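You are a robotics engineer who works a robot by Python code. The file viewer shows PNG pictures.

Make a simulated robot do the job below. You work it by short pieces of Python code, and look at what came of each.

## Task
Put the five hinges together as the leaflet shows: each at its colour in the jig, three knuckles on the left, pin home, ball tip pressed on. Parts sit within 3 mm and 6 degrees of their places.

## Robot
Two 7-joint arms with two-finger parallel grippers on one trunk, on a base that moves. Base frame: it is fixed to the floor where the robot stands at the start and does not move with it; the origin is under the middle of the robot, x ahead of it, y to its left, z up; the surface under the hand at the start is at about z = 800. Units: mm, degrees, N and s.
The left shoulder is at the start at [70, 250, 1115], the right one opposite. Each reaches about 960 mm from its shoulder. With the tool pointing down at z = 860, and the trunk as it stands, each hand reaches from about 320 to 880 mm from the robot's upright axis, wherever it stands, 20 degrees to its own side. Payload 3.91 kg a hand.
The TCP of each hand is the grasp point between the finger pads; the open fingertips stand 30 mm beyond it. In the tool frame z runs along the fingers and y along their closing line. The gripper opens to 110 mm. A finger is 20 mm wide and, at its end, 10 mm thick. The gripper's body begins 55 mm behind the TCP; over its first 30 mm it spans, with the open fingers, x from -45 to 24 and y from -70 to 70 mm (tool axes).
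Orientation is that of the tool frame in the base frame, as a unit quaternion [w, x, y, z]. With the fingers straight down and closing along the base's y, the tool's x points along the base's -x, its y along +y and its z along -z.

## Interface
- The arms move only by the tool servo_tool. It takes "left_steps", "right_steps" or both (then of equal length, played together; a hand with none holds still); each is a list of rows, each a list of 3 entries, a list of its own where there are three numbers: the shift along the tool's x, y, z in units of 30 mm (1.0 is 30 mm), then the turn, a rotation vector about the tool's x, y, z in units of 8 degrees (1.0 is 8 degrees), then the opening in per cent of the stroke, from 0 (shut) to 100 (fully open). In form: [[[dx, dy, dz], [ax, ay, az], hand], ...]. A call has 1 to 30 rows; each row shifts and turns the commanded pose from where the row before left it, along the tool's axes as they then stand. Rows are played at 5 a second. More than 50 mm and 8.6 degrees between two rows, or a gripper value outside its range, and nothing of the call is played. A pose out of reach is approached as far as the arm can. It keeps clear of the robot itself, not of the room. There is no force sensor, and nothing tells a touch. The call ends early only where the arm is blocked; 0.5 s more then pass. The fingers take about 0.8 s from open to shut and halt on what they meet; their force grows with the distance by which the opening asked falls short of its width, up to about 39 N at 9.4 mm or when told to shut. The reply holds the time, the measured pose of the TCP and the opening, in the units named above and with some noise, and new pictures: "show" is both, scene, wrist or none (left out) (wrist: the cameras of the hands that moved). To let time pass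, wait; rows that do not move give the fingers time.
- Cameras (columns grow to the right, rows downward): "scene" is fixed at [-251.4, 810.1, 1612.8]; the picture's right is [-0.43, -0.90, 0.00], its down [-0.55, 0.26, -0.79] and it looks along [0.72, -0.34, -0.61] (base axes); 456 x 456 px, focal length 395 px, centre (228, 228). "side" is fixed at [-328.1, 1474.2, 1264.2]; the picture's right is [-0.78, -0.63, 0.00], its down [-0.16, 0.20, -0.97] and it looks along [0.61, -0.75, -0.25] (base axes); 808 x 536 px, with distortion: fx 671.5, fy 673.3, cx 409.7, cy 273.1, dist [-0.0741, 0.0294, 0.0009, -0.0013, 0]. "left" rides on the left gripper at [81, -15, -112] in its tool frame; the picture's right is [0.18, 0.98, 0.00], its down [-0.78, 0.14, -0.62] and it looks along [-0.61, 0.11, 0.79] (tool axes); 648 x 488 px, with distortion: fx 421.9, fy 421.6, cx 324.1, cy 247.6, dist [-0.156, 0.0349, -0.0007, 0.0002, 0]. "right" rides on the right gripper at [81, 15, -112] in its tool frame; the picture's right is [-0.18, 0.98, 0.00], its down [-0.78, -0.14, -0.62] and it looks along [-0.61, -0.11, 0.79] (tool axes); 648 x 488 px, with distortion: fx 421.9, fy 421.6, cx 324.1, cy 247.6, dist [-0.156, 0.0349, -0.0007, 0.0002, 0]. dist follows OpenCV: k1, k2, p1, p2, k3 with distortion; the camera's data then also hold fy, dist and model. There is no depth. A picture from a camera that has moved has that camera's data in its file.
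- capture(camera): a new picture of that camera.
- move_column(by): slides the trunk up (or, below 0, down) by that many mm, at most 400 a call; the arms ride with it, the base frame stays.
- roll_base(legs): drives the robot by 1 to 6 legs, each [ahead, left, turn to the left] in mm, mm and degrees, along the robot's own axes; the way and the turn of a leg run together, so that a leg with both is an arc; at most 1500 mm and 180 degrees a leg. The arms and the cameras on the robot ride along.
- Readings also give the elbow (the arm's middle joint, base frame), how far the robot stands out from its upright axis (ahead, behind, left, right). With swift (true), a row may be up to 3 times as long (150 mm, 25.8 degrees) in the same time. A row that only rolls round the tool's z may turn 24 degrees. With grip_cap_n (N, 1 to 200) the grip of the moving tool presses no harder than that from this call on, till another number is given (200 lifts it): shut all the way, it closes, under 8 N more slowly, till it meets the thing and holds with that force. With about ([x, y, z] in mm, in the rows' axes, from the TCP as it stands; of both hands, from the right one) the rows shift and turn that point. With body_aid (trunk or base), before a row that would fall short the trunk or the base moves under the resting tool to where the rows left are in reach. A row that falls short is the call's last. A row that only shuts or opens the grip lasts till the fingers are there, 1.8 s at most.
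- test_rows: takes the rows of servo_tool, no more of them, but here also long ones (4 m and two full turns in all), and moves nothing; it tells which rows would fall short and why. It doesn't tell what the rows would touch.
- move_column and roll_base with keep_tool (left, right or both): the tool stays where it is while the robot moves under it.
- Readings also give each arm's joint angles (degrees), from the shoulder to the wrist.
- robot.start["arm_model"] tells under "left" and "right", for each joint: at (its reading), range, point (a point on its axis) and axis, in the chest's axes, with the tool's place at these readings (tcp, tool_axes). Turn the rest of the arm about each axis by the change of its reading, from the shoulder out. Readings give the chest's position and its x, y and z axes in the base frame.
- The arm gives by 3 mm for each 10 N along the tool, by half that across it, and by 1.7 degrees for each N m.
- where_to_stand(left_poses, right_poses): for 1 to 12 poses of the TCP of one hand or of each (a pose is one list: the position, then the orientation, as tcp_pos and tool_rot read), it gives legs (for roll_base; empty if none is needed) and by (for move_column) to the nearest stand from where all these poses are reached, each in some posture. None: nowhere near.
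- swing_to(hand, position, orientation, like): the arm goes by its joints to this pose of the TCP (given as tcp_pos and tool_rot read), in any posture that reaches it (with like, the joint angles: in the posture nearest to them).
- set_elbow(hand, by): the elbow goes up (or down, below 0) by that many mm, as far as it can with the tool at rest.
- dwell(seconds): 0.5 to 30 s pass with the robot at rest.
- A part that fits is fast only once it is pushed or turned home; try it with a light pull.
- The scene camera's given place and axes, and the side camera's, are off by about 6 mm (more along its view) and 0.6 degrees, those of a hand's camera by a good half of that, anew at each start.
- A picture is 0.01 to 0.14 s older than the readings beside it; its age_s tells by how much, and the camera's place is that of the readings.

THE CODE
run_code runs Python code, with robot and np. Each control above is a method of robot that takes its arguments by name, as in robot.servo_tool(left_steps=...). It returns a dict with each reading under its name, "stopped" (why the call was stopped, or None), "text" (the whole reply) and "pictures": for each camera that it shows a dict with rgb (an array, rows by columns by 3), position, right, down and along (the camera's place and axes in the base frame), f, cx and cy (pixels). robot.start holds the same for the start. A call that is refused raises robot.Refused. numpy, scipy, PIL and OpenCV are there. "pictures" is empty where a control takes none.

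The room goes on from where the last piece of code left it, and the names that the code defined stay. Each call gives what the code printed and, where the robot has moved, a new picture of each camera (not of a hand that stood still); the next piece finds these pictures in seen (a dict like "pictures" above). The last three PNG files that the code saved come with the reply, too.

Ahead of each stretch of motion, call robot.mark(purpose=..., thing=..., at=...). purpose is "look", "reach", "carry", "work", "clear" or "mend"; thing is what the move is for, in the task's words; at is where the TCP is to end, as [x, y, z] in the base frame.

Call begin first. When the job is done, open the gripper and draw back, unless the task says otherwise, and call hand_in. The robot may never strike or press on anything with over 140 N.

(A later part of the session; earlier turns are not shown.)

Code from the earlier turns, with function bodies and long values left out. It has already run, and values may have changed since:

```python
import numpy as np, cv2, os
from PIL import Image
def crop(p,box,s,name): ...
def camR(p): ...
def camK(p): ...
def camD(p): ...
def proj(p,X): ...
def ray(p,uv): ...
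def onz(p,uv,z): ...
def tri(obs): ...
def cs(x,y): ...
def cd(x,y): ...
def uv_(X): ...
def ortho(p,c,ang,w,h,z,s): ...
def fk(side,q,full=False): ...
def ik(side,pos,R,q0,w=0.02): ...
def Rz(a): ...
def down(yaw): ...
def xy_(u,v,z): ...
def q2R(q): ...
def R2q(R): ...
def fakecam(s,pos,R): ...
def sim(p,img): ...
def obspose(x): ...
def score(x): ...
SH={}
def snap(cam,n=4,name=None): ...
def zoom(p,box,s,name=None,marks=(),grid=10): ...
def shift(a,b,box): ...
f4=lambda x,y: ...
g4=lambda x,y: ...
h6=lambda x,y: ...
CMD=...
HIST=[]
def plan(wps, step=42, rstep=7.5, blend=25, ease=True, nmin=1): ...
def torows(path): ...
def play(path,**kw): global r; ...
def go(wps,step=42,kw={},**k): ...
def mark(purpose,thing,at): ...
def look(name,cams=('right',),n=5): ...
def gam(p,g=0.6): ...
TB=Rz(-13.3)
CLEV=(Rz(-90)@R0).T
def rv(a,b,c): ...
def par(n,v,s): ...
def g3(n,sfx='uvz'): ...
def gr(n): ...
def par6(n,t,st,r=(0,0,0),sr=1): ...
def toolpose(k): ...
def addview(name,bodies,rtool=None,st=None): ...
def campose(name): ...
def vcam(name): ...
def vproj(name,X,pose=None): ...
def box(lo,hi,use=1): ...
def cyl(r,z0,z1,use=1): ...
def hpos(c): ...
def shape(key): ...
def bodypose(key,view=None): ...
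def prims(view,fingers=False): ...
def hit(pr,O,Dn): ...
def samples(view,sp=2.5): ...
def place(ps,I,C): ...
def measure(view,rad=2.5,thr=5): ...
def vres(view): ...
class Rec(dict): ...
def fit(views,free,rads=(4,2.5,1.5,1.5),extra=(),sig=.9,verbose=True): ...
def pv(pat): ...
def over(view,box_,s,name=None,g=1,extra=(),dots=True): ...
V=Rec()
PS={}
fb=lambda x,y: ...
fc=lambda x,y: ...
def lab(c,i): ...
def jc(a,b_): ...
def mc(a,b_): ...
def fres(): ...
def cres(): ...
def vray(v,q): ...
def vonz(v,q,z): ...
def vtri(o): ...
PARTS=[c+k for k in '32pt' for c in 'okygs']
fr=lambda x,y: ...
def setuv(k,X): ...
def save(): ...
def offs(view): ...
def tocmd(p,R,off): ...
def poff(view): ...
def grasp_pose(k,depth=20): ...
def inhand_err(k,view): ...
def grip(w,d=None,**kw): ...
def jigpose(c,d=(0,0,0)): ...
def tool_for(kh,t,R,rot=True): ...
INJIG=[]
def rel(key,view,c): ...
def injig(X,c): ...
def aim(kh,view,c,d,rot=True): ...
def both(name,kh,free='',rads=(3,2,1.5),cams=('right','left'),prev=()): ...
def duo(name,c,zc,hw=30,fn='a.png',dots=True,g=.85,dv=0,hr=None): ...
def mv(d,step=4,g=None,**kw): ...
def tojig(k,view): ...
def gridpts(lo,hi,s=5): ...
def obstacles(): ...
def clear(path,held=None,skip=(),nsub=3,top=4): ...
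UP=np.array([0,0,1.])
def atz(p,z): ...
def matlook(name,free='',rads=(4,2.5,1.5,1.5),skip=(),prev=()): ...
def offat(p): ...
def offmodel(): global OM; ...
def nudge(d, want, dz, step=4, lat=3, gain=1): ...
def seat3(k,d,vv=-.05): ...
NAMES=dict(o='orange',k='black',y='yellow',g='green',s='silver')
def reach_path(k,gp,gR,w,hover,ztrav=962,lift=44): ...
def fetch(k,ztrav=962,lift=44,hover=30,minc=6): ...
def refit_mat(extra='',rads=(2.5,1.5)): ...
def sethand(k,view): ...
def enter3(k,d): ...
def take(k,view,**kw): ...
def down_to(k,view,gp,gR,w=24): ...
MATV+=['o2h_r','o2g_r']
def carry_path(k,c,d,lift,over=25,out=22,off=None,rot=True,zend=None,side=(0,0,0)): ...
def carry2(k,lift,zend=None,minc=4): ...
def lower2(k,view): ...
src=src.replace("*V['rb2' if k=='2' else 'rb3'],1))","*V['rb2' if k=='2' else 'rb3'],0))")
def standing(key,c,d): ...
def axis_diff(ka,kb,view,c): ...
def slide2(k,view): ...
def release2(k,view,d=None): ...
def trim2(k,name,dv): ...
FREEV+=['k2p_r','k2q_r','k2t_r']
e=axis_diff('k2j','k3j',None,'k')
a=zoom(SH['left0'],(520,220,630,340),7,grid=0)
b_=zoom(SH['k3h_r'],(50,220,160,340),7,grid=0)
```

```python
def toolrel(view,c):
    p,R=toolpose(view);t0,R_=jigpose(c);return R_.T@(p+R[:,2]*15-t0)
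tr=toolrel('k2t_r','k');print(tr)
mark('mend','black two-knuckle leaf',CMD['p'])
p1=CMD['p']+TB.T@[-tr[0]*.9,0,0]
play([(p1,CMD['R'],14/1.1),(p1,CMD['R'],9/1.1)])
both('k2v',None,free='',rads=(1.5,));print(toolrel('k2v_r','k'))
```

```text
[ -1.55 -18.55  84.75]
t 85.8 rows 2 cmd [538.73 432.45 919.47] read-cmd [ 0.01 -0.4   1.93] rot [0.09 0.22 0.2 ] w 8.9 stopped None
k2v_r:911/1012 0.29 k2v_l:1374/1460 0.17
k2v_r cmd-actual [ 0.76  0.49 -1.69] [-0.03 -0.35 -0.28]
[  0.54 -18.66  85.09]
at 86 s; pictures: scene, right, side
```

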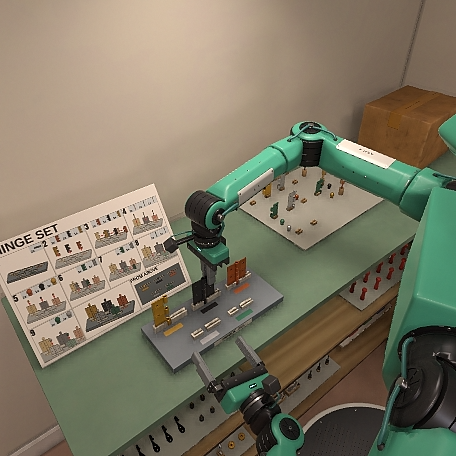

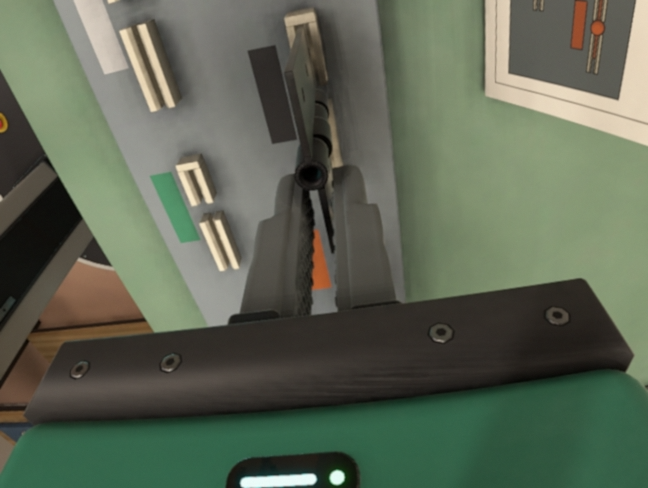

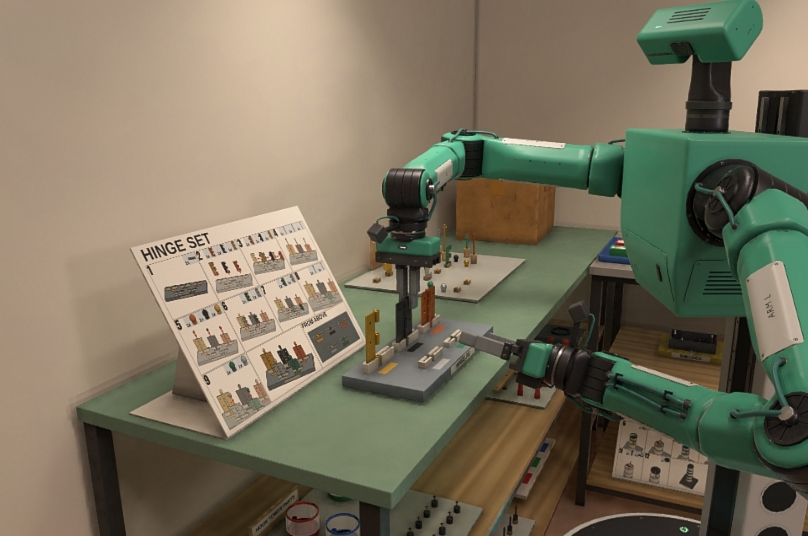

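```python
grip(4,(-.4,0,0))
par6('k2j',jigpose('k',(.1,.3,.35))[0],(.5,1,.3),r=(0,0.2,V['jig.rz']),sr=(.3,1,.8))
both('k2w',None,free='k2j.*',rads=(2.5,2,1.5));print(toolrel('k2w_r','k'));rel('k2j',None,'k');axis_diff('k2j','k3j',None,'k');duo('k2w','k',55,45,dots=False,hr=25,g=.6)
```

```text
t 87.1 rows 2 cmd [538.33 432.45 919.47] read-cmd [-2.09 -0.52  2.53] rot [ 0.21 -0.12  0.2 ] w 4.7 stopped None
k2w_r:910/1028 0.19 k2w_l:1358/1459 0.17
k2w_r cmd-actual [ 1.38  0.28 -2.02] [-0.2   0.07 -0.27]
[ -0.37 -18.4   85.41]
k2j from its place [-0.05  0.24  0.34] tilt/turn [-0.06 -0.24 -0.12]
bore offset low/high [-0.01  0.63 -0.02] [-0.13  0.67 -0.02]
at 87 s; pictures: scene, right, side, a.png
```

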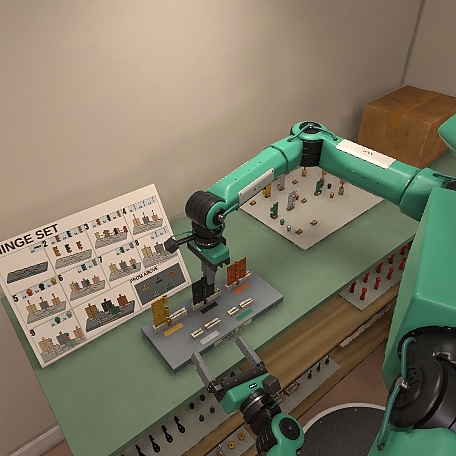

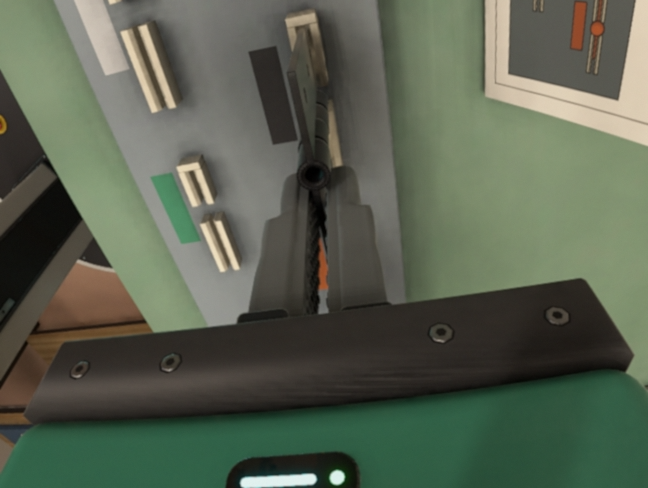

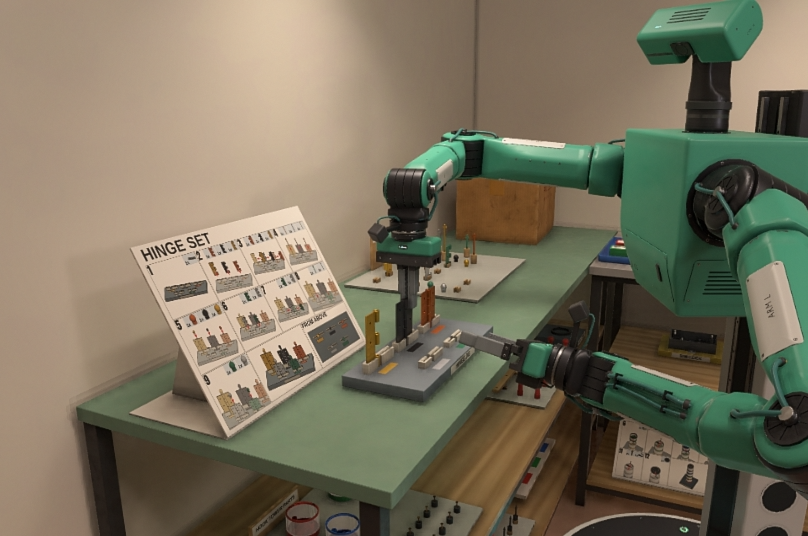

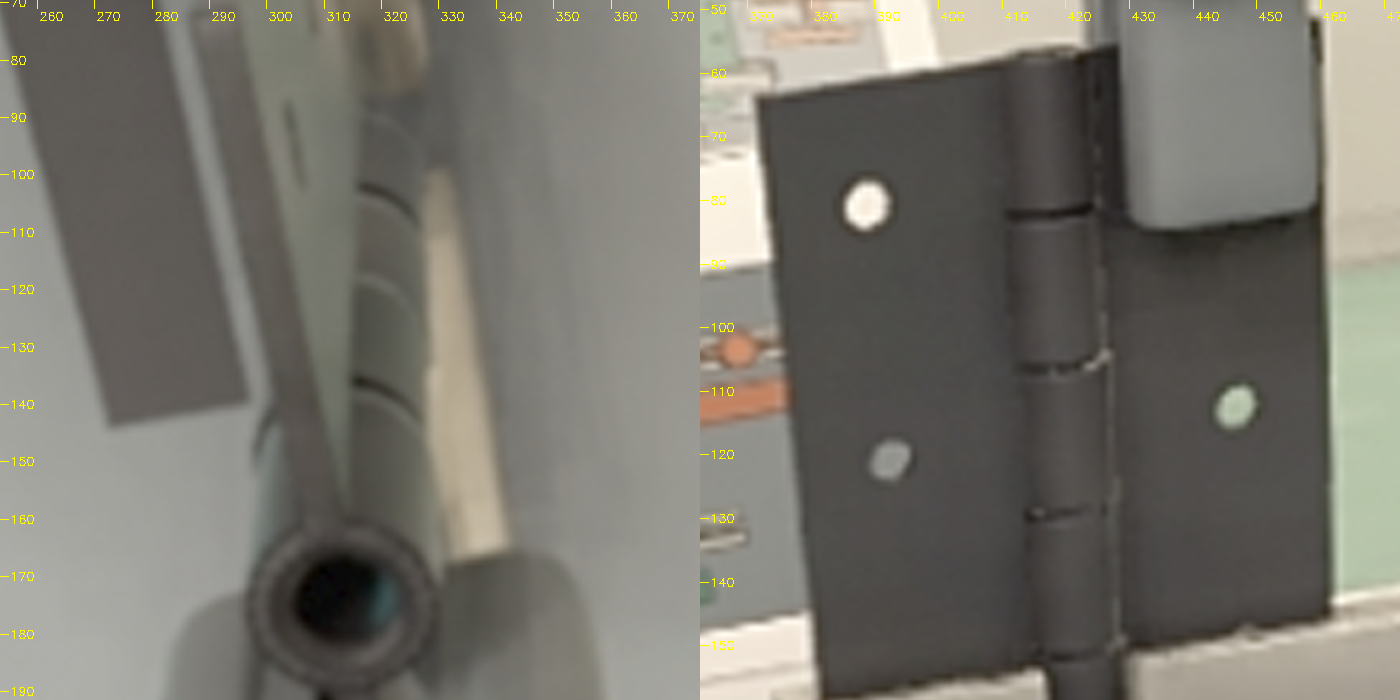

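```python
mark('clear','black two-knuckle leaf',CMD['p']);grip(24)
both('k2x',None,free='k2j.*',rads=(2.5,2,1.5));rel('k2j',None,'k');e=axis_diff('k2j','k3j',None,'k')
if np.abs(e[:2]).max()<.9: v=fetch('y2',ztrav=950)
```

```text
t 87.8 rows 1 cmd [538.33 432.45 919.47] read-cmd [-1.22 -2.07  1.03] rot [0.07 0.06 0.2 ] w 23.7 stopped None
k2x_r:1090/1211 0.18 k2x_l:1363/1458 0.17
k2x_r cmd-actual [ 1.29  1.25 -1.  ] [-0.08  0.01 -0.28]
k2j from its place [0.09 0.24 0.28] tilt/turn [-0.   -0.16  0.13]
bore offset low/high [ 0.17  0.61 -0.08] [ 0.11  0.61 -0.08]
clearance [('finger', 'k3j', 8.6), ('finger', 'k2j', 9.4), ('finger', 'y2', 14.7), ('finger', 'o3j', 34.7)]
t 92.4 rows 17 cmd [819.88 -43.58 947.14] read-cmd [ 1.22 -1.32  1.16] rot [ 0.07  0.12 -0.03] w 23.7 stopped None
y2h_r:549/578 0.21
y2h_r cmd-actual [-0.79  1.67 -0.82] [-0.01 -0.16  0.02]
y2.u 819.78(0.12)  y2.ru -0.03(0.24)  y2.v -21.79(0.20)  y2.rv -0.06(0.14)  y2.z -0.00(0.14)  y2.rz 1.83(0.18)
clearance [('finger', 'y2', 9.8), ('finger', 'sign', 34.8), ('finger', 'mat', 36.1), ('finger', 's2', 49.3)]
t 93.4 rows 4 cmd [819.7  -42.54 917.22] read-cmd [-0.65 -0.13 -0.22] rot [-0.03  0.23  0.19] w 23.7 stopped None
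y2g_r:537/580 0.24 y2h_r:552/578 0.20
y2g_r cmd-actual [-0.04  0.55 -0.74] [ 0.02 -0.23 -0.18]
tool - wanted [-0.6   0.44 -0.17] [-0.06  0.09  0.07]
at 93 s; pictures: scene, right, side
```

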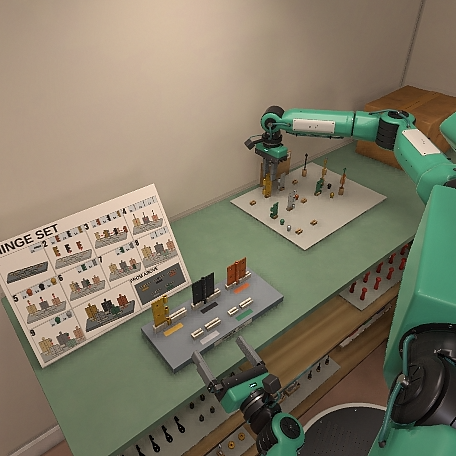

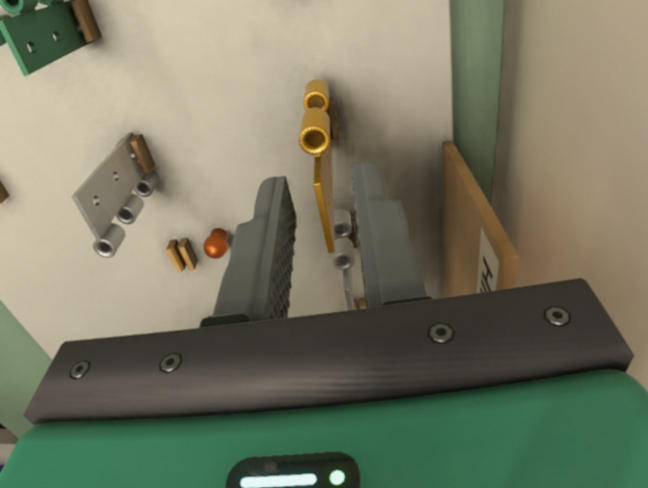

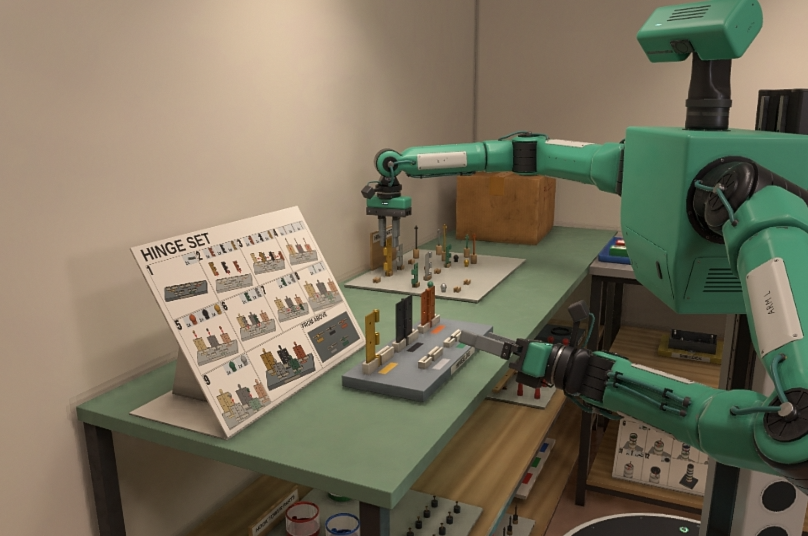

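```python
def carry2(k,lift,zend=None,minc=4,side=-12,vv=-16.5):
    c=k[0];h=V['jig.h'+c]
    path,cp=carry_path(k,c,(0,vv,h+4),lift,zend=zend,off=offat(jigpose(c,(0,-30,110))[0]),side=(0,side,0));print(len(path))
    if clear(path,k+'h',skip=(k+'_hold','mat','jig'),top=6)<minc: return None,None
    mark('carry',NAMES[c]+' two-knuckle leaf',cp-UP*(h+3.6)+TB.T@[0,-vv,0]);play(path)
    both(k+'p',k+'h');d,a=rel(k+'h',k+'p_r',c);duo(k+'p',c,V['H.'+c]*.55,V['H.'+c]*.65,dv=-8);return d,a
take('y2','y2g_r')
d,a=carry2('y2',80,zend=1042,side=-5,vv=-17)
```

```text
t 94.2 rows 2 cmd [820.15 -42.87 917.22] read-cmd [ 1.78 -0.68 -0.22] rot [-0.03  0.23  0.19] w 1.7 stopped None
y2c_r:307/314 0.20
y2c_r cmd-actual [-0.47  0.98 -0.08] [-0.05 -0.25 -0.11]
(array([   0.06,   21.95, -109.21]), array([-0.05, -0.17,  0.01]))
26
clearance [('held', 'y3j', 6.1), ('held', 'k3j', 18.6), ('finger', 'y3j', 23.5), ('finger', 'k3j', 29.8), ('held', 'k2j', 34.1), ('held', 's2', 36.5)]
t 100.3 rows 26 cmd [537.52 522.34 950.4 ] read-cmd [-0.2  -1.99  0.7 ] rot [0.27 0.17 0.14] w 1.7 stopped None
y2p_r:804/867 0.23 y2p_l:1539/1624 0.18
y2p_r cmd-actual [ 0.78  1.33 -2.13] [-0.28 -0.09 -0.14]
y2h.u 0.18(0.10)  y2h.ru -0.12(0.13)  y2h.v 22.29(0.17)  y2h.rv -0.00(0.08)  y2h.z -109.01(0.22)  y2h.rz -0.03(0.18)
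y2h from its place [  0.08 -16.81  22.55] tilt/turn [ 0.14 -0.03  0.01]
at 100 s; pictures: scene, right, side, a.png
```

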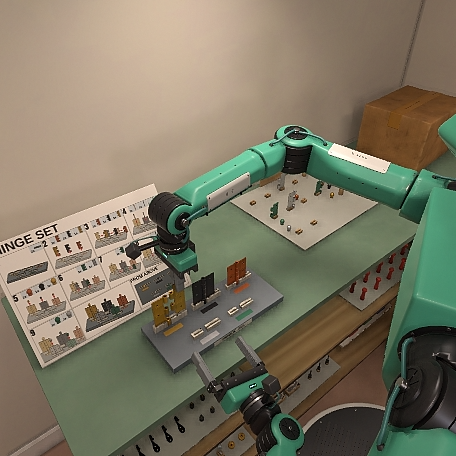

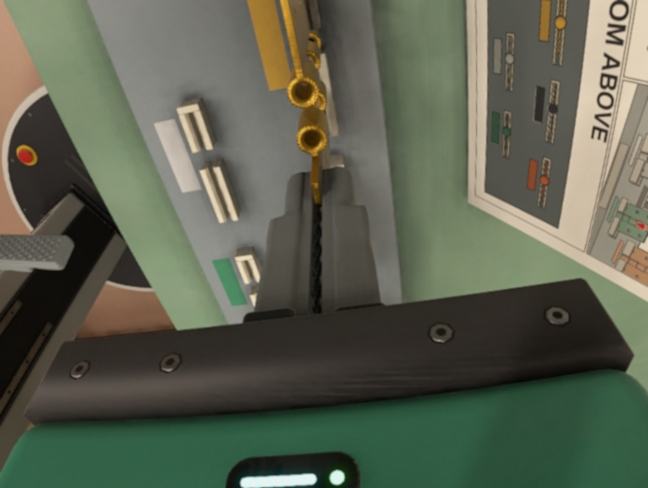

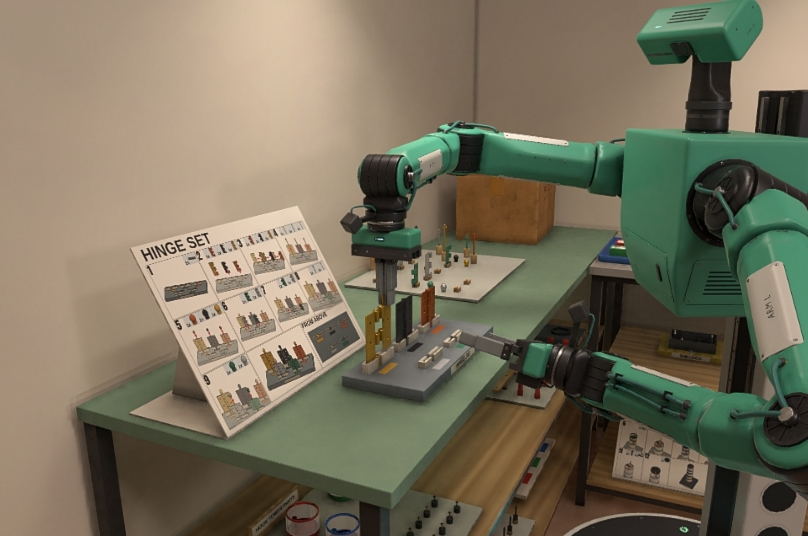

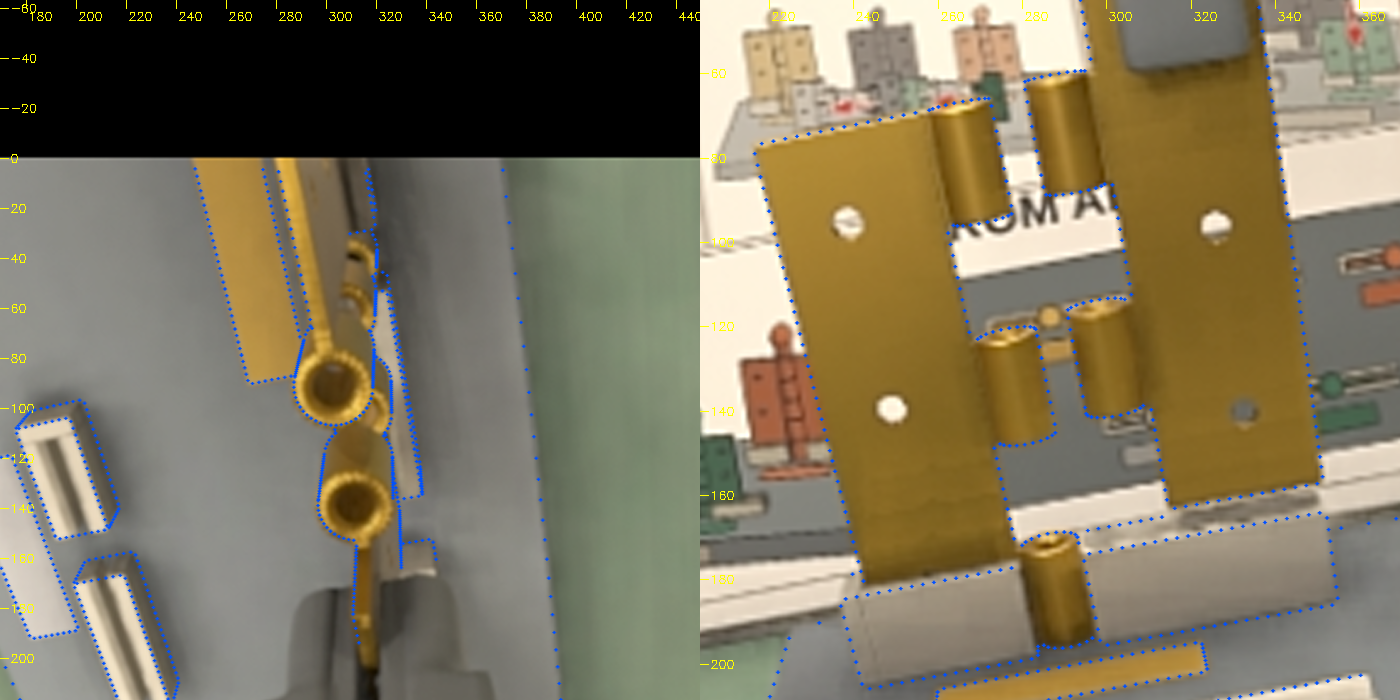

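```python
d,a=lower2('y2','y2p_r')
if -.1<d[2]<1.0 and abs(d[0])<.6: e=slide2('y2','y2q_r')
```

```text
y2h from its place [  0.08 -16.81  22.55] tilt/turn [ 0.14 -0.03  0.01]
t 101.7 rows 6 cmd [537.47 525.91 928.7 ] read-cmd [-2.33 -1.76  1.8 ] rot [0.25 0.16 0.15] w 1.7 stopped None
y2q_r:831/888 0.20 y2q_l:1488/1584 0.17
y2q_r cmd-actual [ 0.34  1.36 -2.7 ] [-0.27 -0.12 -0.14]
y2h.u 0.10(0.12)  y2h.ru -0.16(0.17)  y2h.v 22.29(0.21)  y2h.rv 0.03(0.09)  y2h.z -109.07(0.22)  y2h.rz 0.01(0.19)
y2h from its place [  0.32 -13.55   1.29] tilt/turn [-0.05  0.05  0.03]
y3j from its place [ 0.35 -0.17  0.35] tilt/turn [-0.02  0.04  0.06]
at 102 s; pictures: scene, right, side, a.png
```

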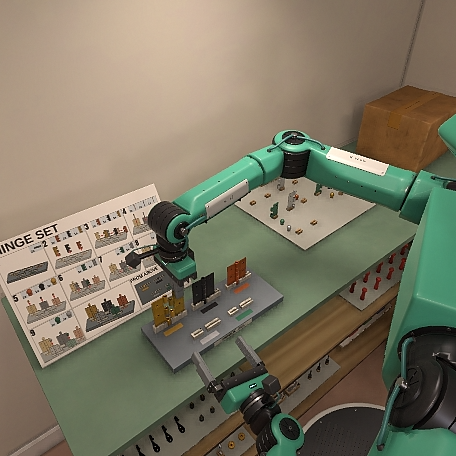

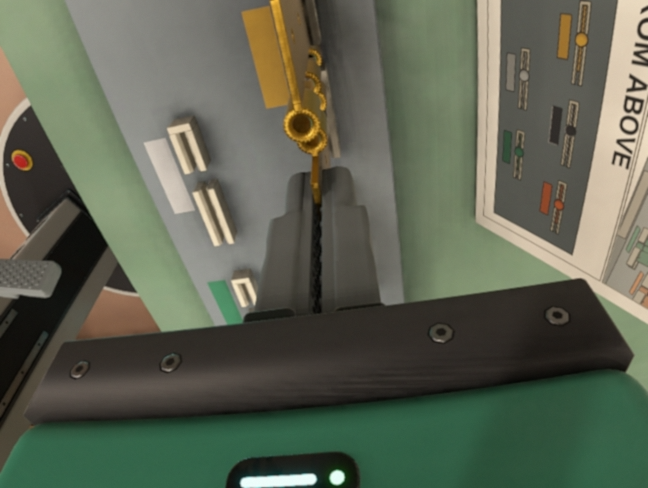

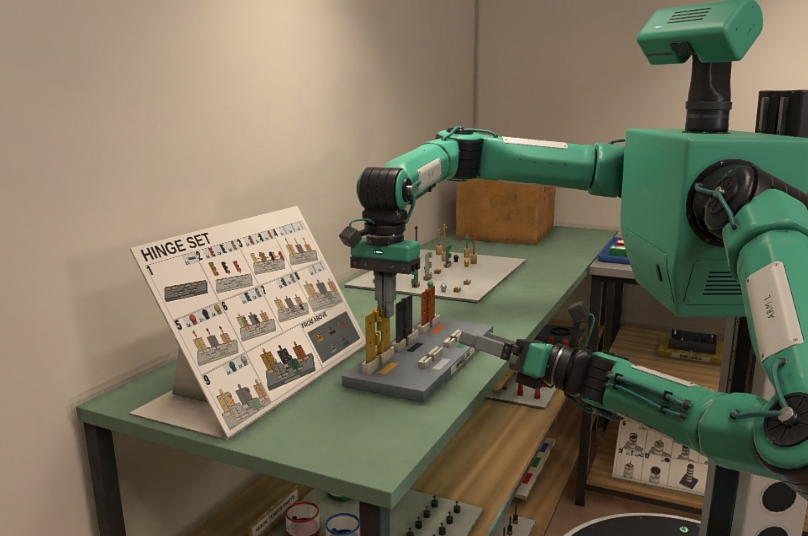

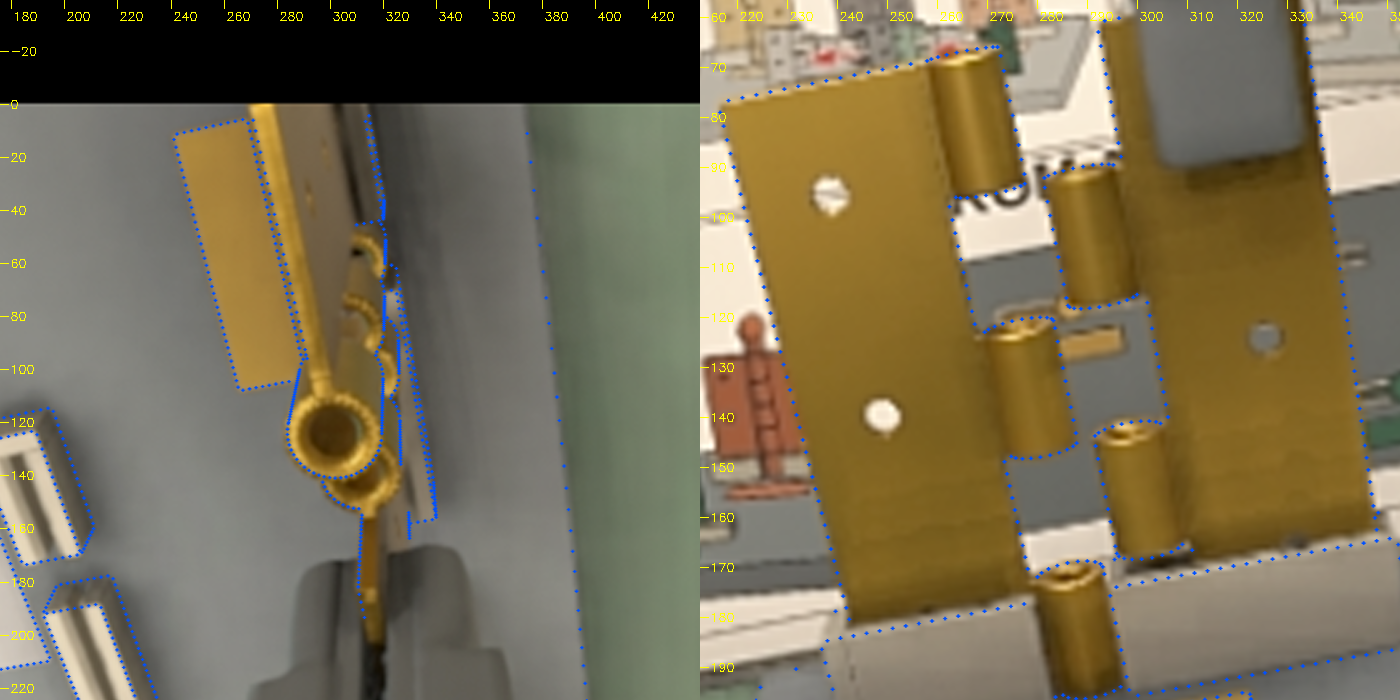

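```python
def slide2(k,view,extra=.3):
    c=k[0];e=axis_diff(k+'h',c+'3j',view,c);p0=CMD['p'].copy();M=TB.T@gr('jig');dz=.05-e[2];tg=p0+M@np.array([-e[0]*.5,-e[1]+extra,dz])
    mark('work',NAMES[c]+' two-knuckle leaf',tg)
    w=[(p0+M@[-e[0]*.5,.6,dz],None,None,.9)] if abs(dz)>.35 else []
    go(w+[(tg-M@[0,2,0],None,None,4.5),(tg,None,None,2)]);both(k+'s',k+'h',free=c+'3j.*',rads=(2,1.5,1.5));rel(k+'h',k+'s_r',c);rel(c+'3j',None,c);e=axis_diff(k+'h',c+'3j',k+'s_r',c)
    duo(k+'s',c,V['H.'+c]*.6,V['H.'+c]*.5,dv=0,dots=False,hr=25);return e
e=slide2('y2','y2q_r')
```

```text
bore offset low/high [ -0.02 -13.37   0.95] [ -0.01 -13.35   0.95]
t 103.1 rows 6 cmd [537.4  539.57 927.8 ] read-cmd [-0.26 -1.71  2.6 ] rot [0.   0.11 0.15] w 1.7 stopped None
y2s_r:739/809 0.22 y2s_l:1458/1556 0.16
y2s_r cmd-actual [ 0.16  1.69 -2.58] [-0.07 -0.18 -0.15]
y2h.u 0.06(0.14)  y2h.ru -0.04(0.18)  y2h.v 22.08(0.23)  y2h.rv -0.02(0.11)  y2h.z -109.38(0.24)  y2h.rz -0.03(0.19)
y2h from its place [ 0.35 -0.82 -0.11] tilt/turn [-0.13  0.06  0.  ]
y3j from its place [ 0.29 -0.1   0.18] tilt/turn [-0.01  0.03  0.12]
bore offset low/high [ 0.07 -0.65 -0.29] [ 0.1  -0.57 -0.29]
at 103 s; pictures: scene, right, side, a.png
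```

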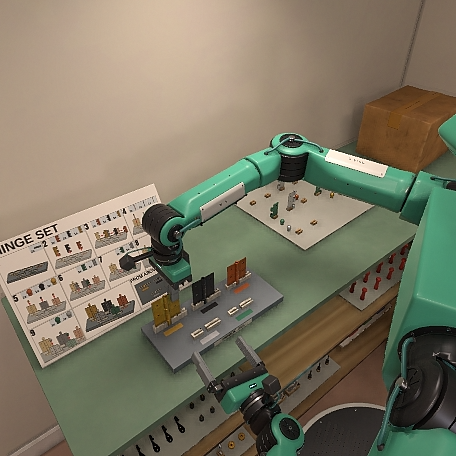

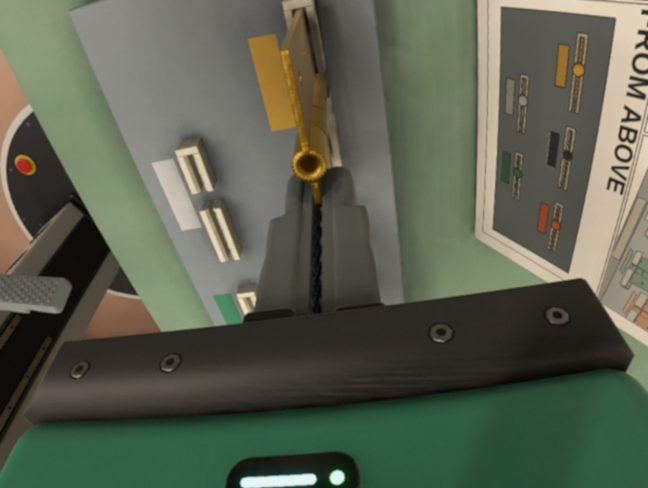

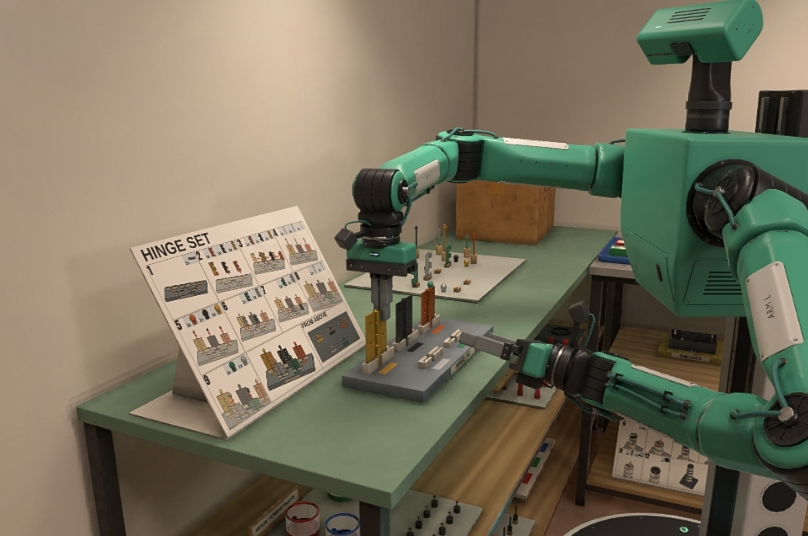

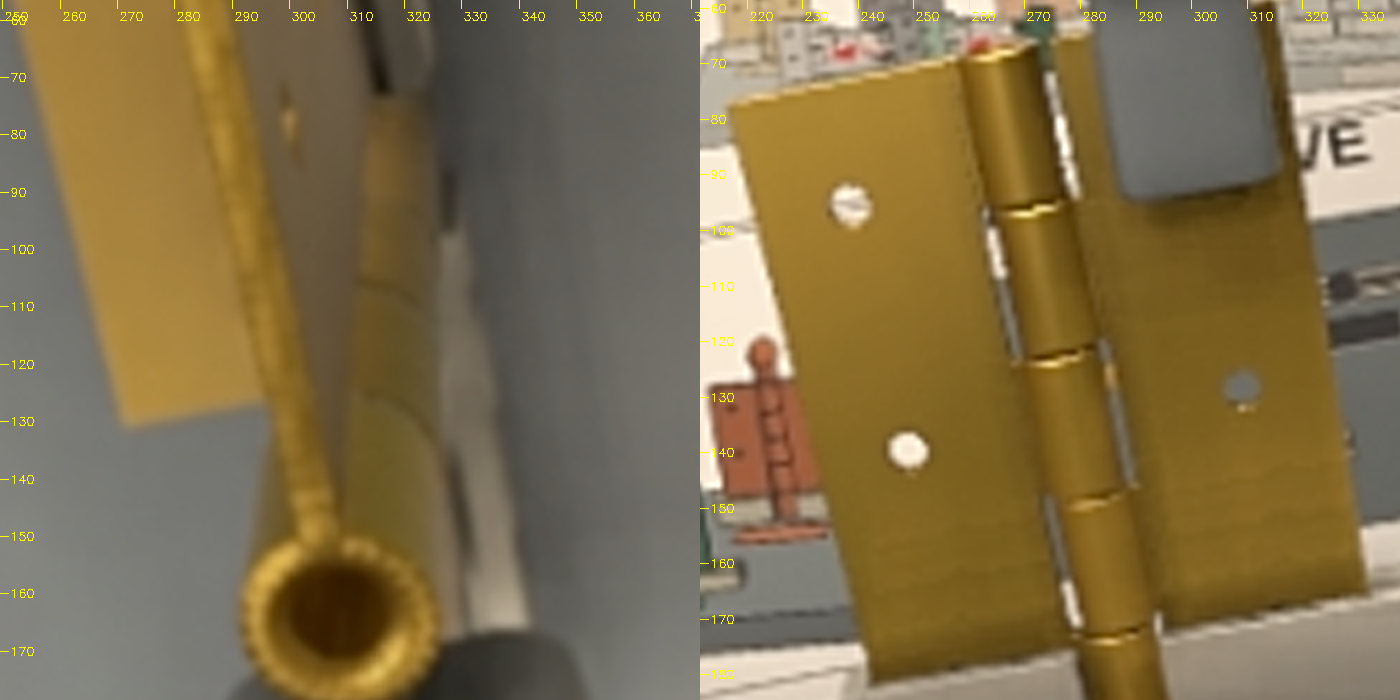

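```python
def letgo(d=None,w=24):
    p=CMD['p'] if d is None else CMD['p']+TB.T@np.array(d,float)
    play(([] if d is None else [(p,CMD['R'],CMD['g'])])+[(p,CMD['R'],5.2/1.1),(p,CMD['R'],5.2/1.1),(p,CMD['R'],w/1.1)])
def release2(k,view,d=None):
    c=k[0];mark('clear',NAMES[c]+' two-knuckle leaf',CMD['p']);letgo(d)
    dd,_=rel(k+'h',view,c);standing(k+'j',c,(dd[0]+(d[0] if d else 0),dd[1]+(d[1] if d else 0),.35));INJIG.append(k+'j');PS[k+'j.v']=1;PS[k+'j.rv']=.6
    both(k+'t',None,free=k+'j.* '+c+'3j.*',rads=(2.5,2,1.5));rel(k+'j',None,c);rel(c+'3j',None,c);e=axis_diff(k+'j',c+'3j',None,c);duo(k+'t',c,V['H.'+c]*.6,V['H.'+c]*.6,hr=35);return e
e=release2('y2','y2s_r',(-.1,.3,0))
```

```text
t 104.3 rows 4 cmd [537.3  539.87 927.8 ] read-cmd [-0.65 -1.9   2.6 ] rot [ 0.23 -0.    0.15] w 23.8 stopped None
y2h from its place [ 0.35 -0.82 -0.11] tilt/turn [-0.13  0.06  0.  ]
y2t_r:927/1007 0.20 y2t_l:1436/1552 0.17
y2t_r cmd-actual [ 0.75  1.74 -2.5 ] [-0.2   0.09 -0.13]
y2j from its place [ 0.48 -0.34  0.28] tilt/turn [-0.01 -0.23  0.15]
y3j from its place [ 0.27 -0.07  0.14] tilt/turn [0.   0.05 0.37]
bore offset low/high [ 0.06 -0.26  0.14] [-0.13 -0.25  0.14]
at 104 s; pictures: scene, right, side, a.png
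```

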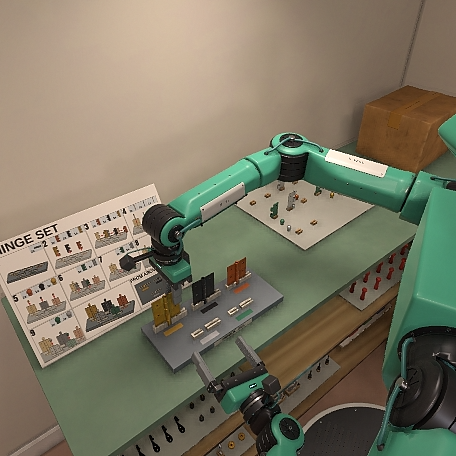

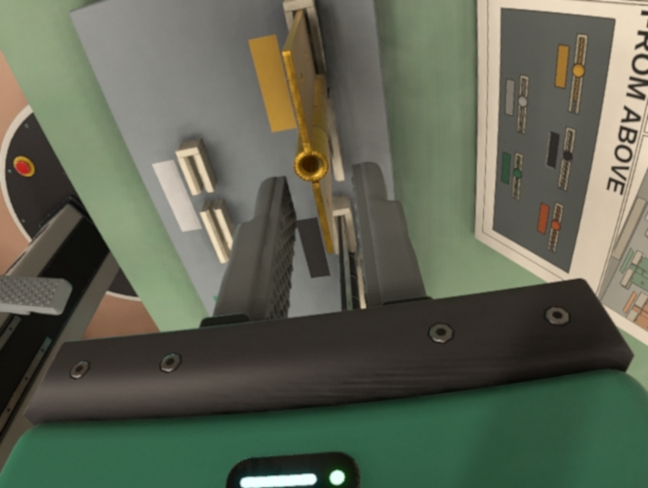

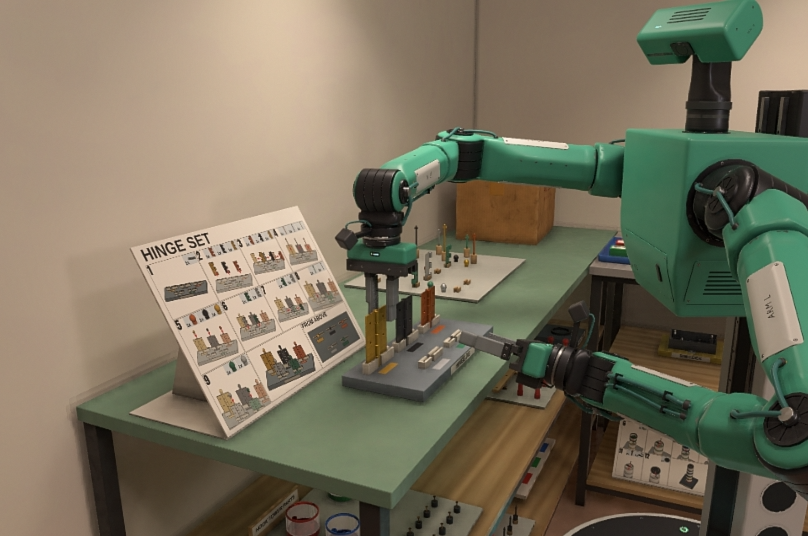

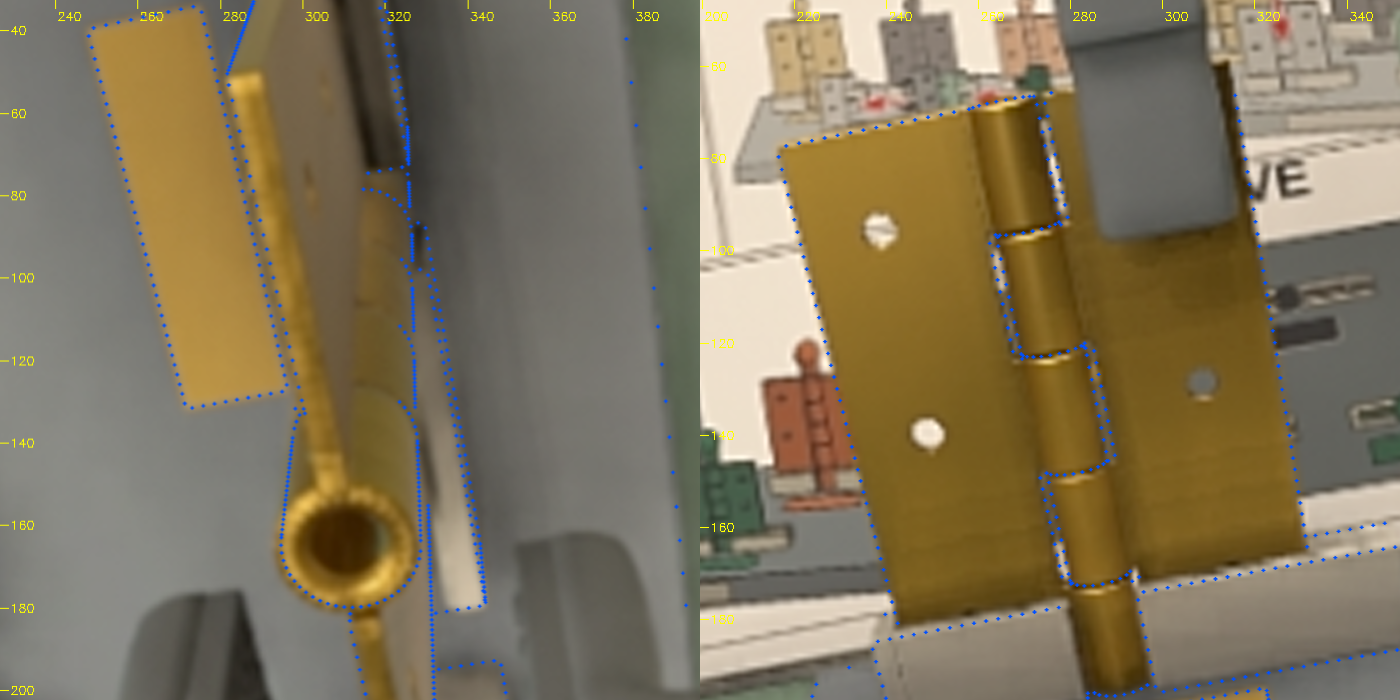

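```python
save()
old="""        o=[cyl(V['p.r'],V['p.cone'],Lp,2),cyl(V['p.rh'],Lp,Lp+V['p.hh']),cyl(V['p.rs'],Lp+V['p.hh'],Lp+V['p.hh']+V['p.hs'])]"""
new="""        z=Lp if len(key)==2 else 0
        o=[cyl(V['p.r'],z-Lp+V['p.cone'],z,2),cyl(V['p.rh'],z,z+V['p.hh']),cyl(V['p.rs'],z+V['p.hh'],z+V['p.hh']+V['p.hs'])]"""
assert old in src;src=src.replace(old,new);exec(src)
FREEV+=['y2p_r','y2q_r','y2t_r'];offmodel()
def pin_head(k):
    t,R=bodypose(k);return t+R[:,2]*(V['H.'+k[0]]+V['p.dl'])
def pin_grasp(k,up=.3): return pin_head(k)+[0,0,30+up],Rz(V['jig.rz'])@CLEV.T
for c in 'okygs': PS[c+'p.ru']=PS[c+'p.rv']=1.5;PS[c+'p.z']=.15
gp,gR=pin_grasp('op');path,cp=reach_path('op',gp,gR,24,28,ztrav=962)
if clear(path)>6:
    mark('reach','orange pin',cp);play(path);v=matlook('oph',free='op.* yt.[uv] kt.[uv] gp.*');pv('op.*')
    Image.fromarray(np.hstack([over(v,(270,110,380,260),7),over(v,(270,110,380,260),7,dots=False,g=.8)])).save('a.png')
```

```text
clearance [('finger', 'y2j', 10.7), ('finger', 'y3j', 11.0), ('finger', 'op', 23.1), ('finger', 'k3j', 31.9)]
t 110.3 rows 24 cmd [ 660.84 -267.03  944.8 ] read-cmd [ 0.5  -2.44  0.7 ] rot [0.34 0.17 0.14] w 23.8 stopped None
oph_r:719/761 0.22
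oph_r cmd-actual [-0.16  1.9  -1.04] [-0.25 -0.15 -0.07]
op.u 661.92(0.16)  op.ru 0.18(0.16)  op.v -267.28(0.20)  op.rv 0.11(0.14)  op.z 0.01(0.15)  op.rz 1.60(0.01)
at 110 s; pictures: scene, right, side, a.png
```

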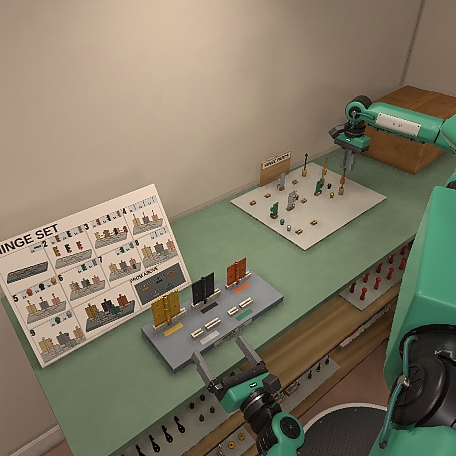

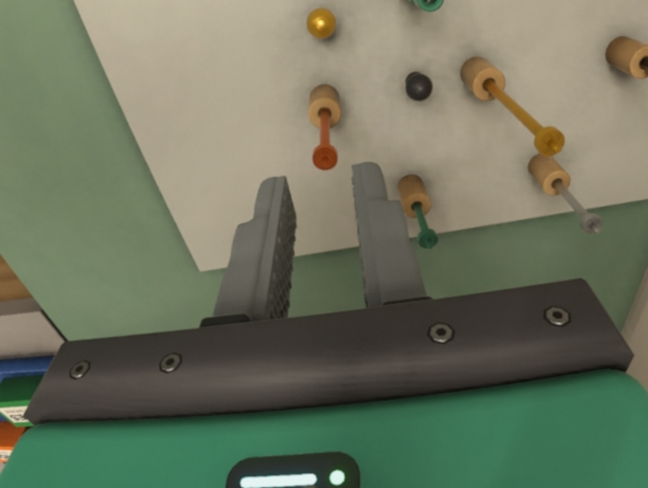

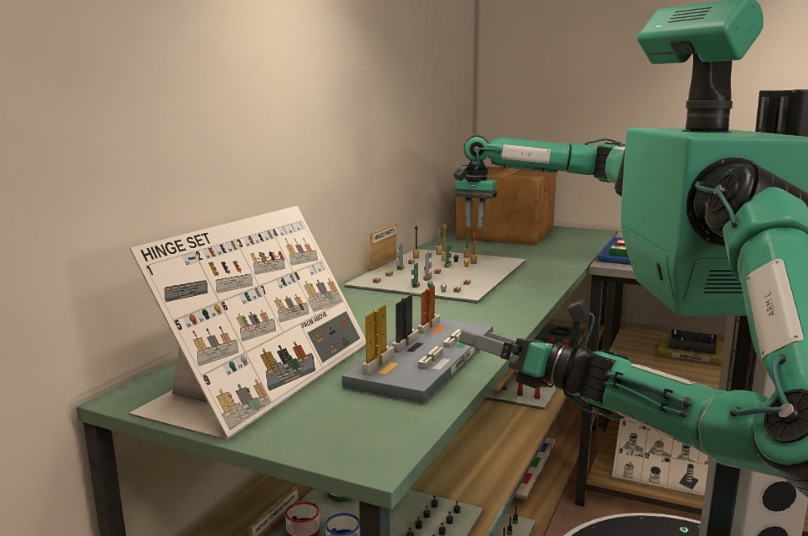

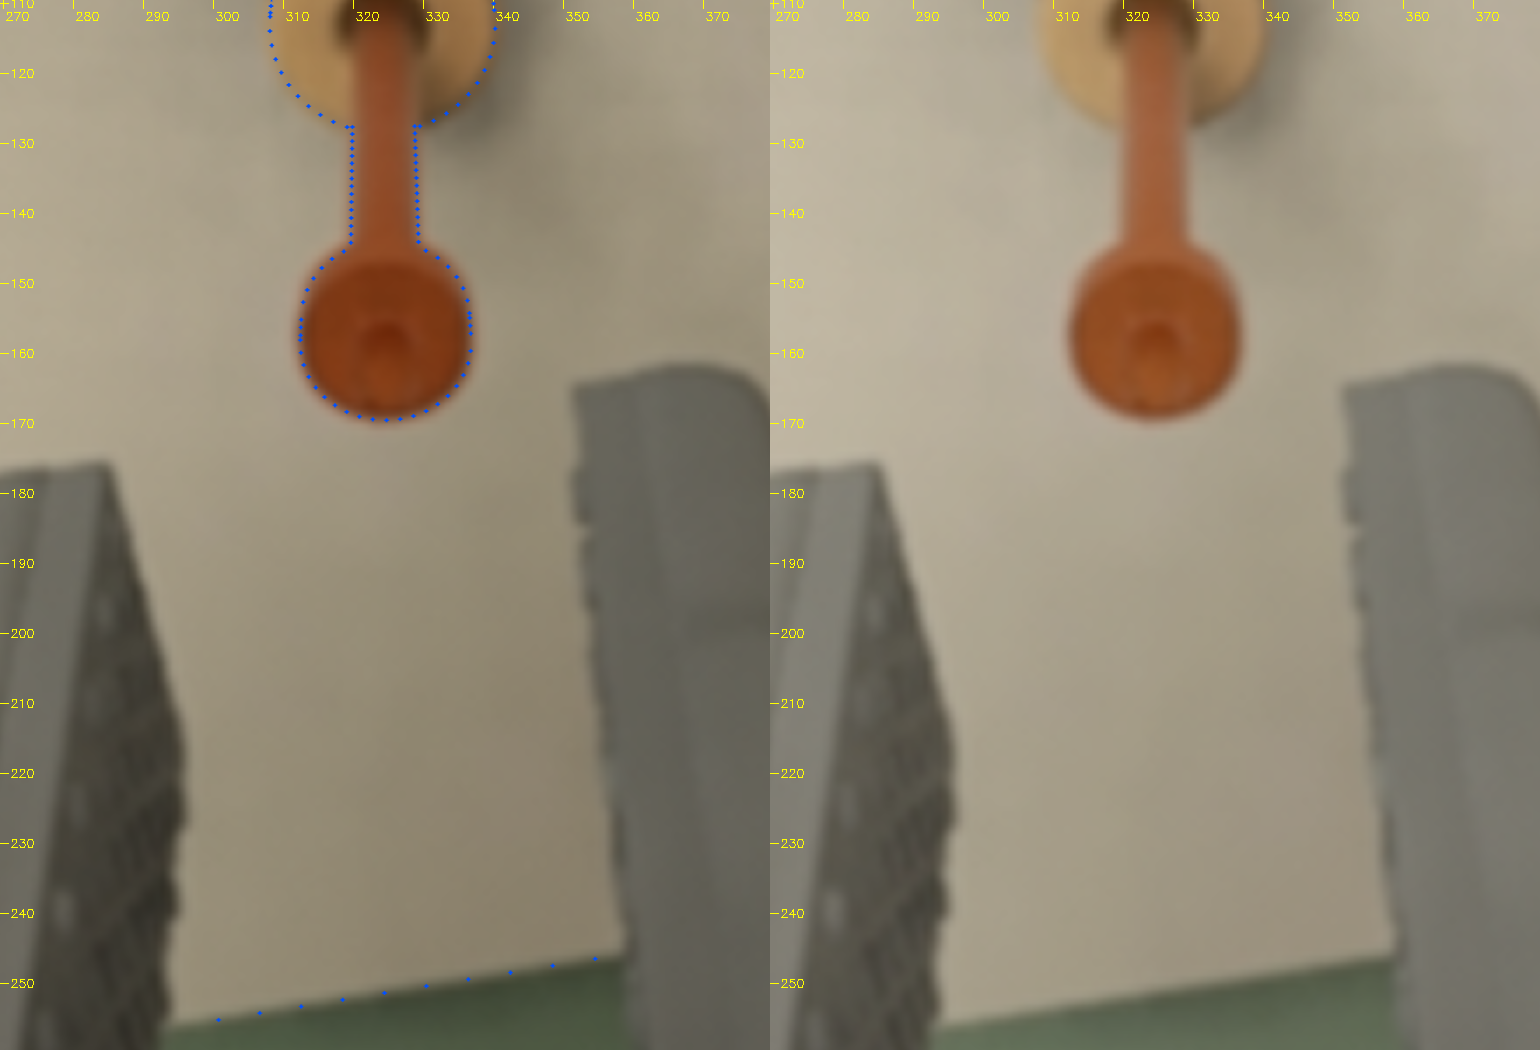

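```python
MATV+=['k2h_r','k2g_r','y2h_r','y2g_r','oph_r']
fit(MATV+['side0'],' '.join('T%s.*'%v for v in MATV[2:])+' '+' '.join('%s.u %s.v'%(k,k) for k in PARTS)+' p.* t.* ?p.ru ?p.rv',rads=(2,1.5,1.5))
pv('p.* t.*');pv('?p.[uv] ?p.r[uv]');print(pin_head('op'));poff('oph_r')
Image.fromarray(np.hstack([over('oph_r',(450,45,615,245),4.5),cv2.resize(over('side0',(405,220,485,270),14),(800,500))[np.r_[0:500,[499]*400]]])).save('a.png')
```

```text
left0:542/582 0.12 right0:691/709 0.20 right1b:1083/1132 0.16 mid_r:576/584 0.14 o3h_r:731/755 0.17 o3g_r:530/548 0.14 k3h_r:764/780 0.15 k3g_r:701/711 0.13 y3h_r:622/676 0.16 y3g_r:594/649 0.17 o2h_r:369/383 0.20 o2g_r:455/478 0.17 k2h_r:523/547 0.18 k2g_r:518/541 0.16 y2h_r:552/578 0.20 y2g_r:538/580 0.23 oph_r:719/757 0.13 side0:910/977 0.23
p.dl -1.80(0.28)  p.r 2.29(0.03)  p.cone 4.00(1.50)  p.rh 5.40(0.07)  p.hh 3.87(0.34)  p.rs 1.69(0.28)  p.hs 5.38(0.45)  p.rhold 8.87(0.05)  p.hhold 25.99(0.23)  t.rn 5.57(0.05)  t.hn 9.00(1.50)  t.zb 12.62(0.10)  t.rb 7.51(0.03)
kp.u 842.13(0.19)  kp.ru 0.07(0.95)  kp.v -262.23(0.20)  kp.rv 0.12(0.71)  op.u 661.88(0.12)  op.ru -0.02(0.14)  op.v -267.59(0.14)  op.rv 0.09(0.12)  gp.u 709.09(0.24)  gp.ru 0.00(0.36)  gp.v -336.26(0.23)  gp.rv -0.07(0.31)  yp.u 752.06(0.13)  yp.ru 0.03(0.14)  yp.v -264.82(0.14)  yp.rv -0.02(0.12)  sp.u 799.08(0.19)  sp.ru 0.02(0.52)  sp.v -333.56(0.24)  sp.rv 0.27(0.49)
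[ 662.   -267.56  886.27]
oph_r cmd-actual [-0.06  2.08 -1.01] [-0.26 -0.13 -0.13]
at 110 s; pictures: a.png
```

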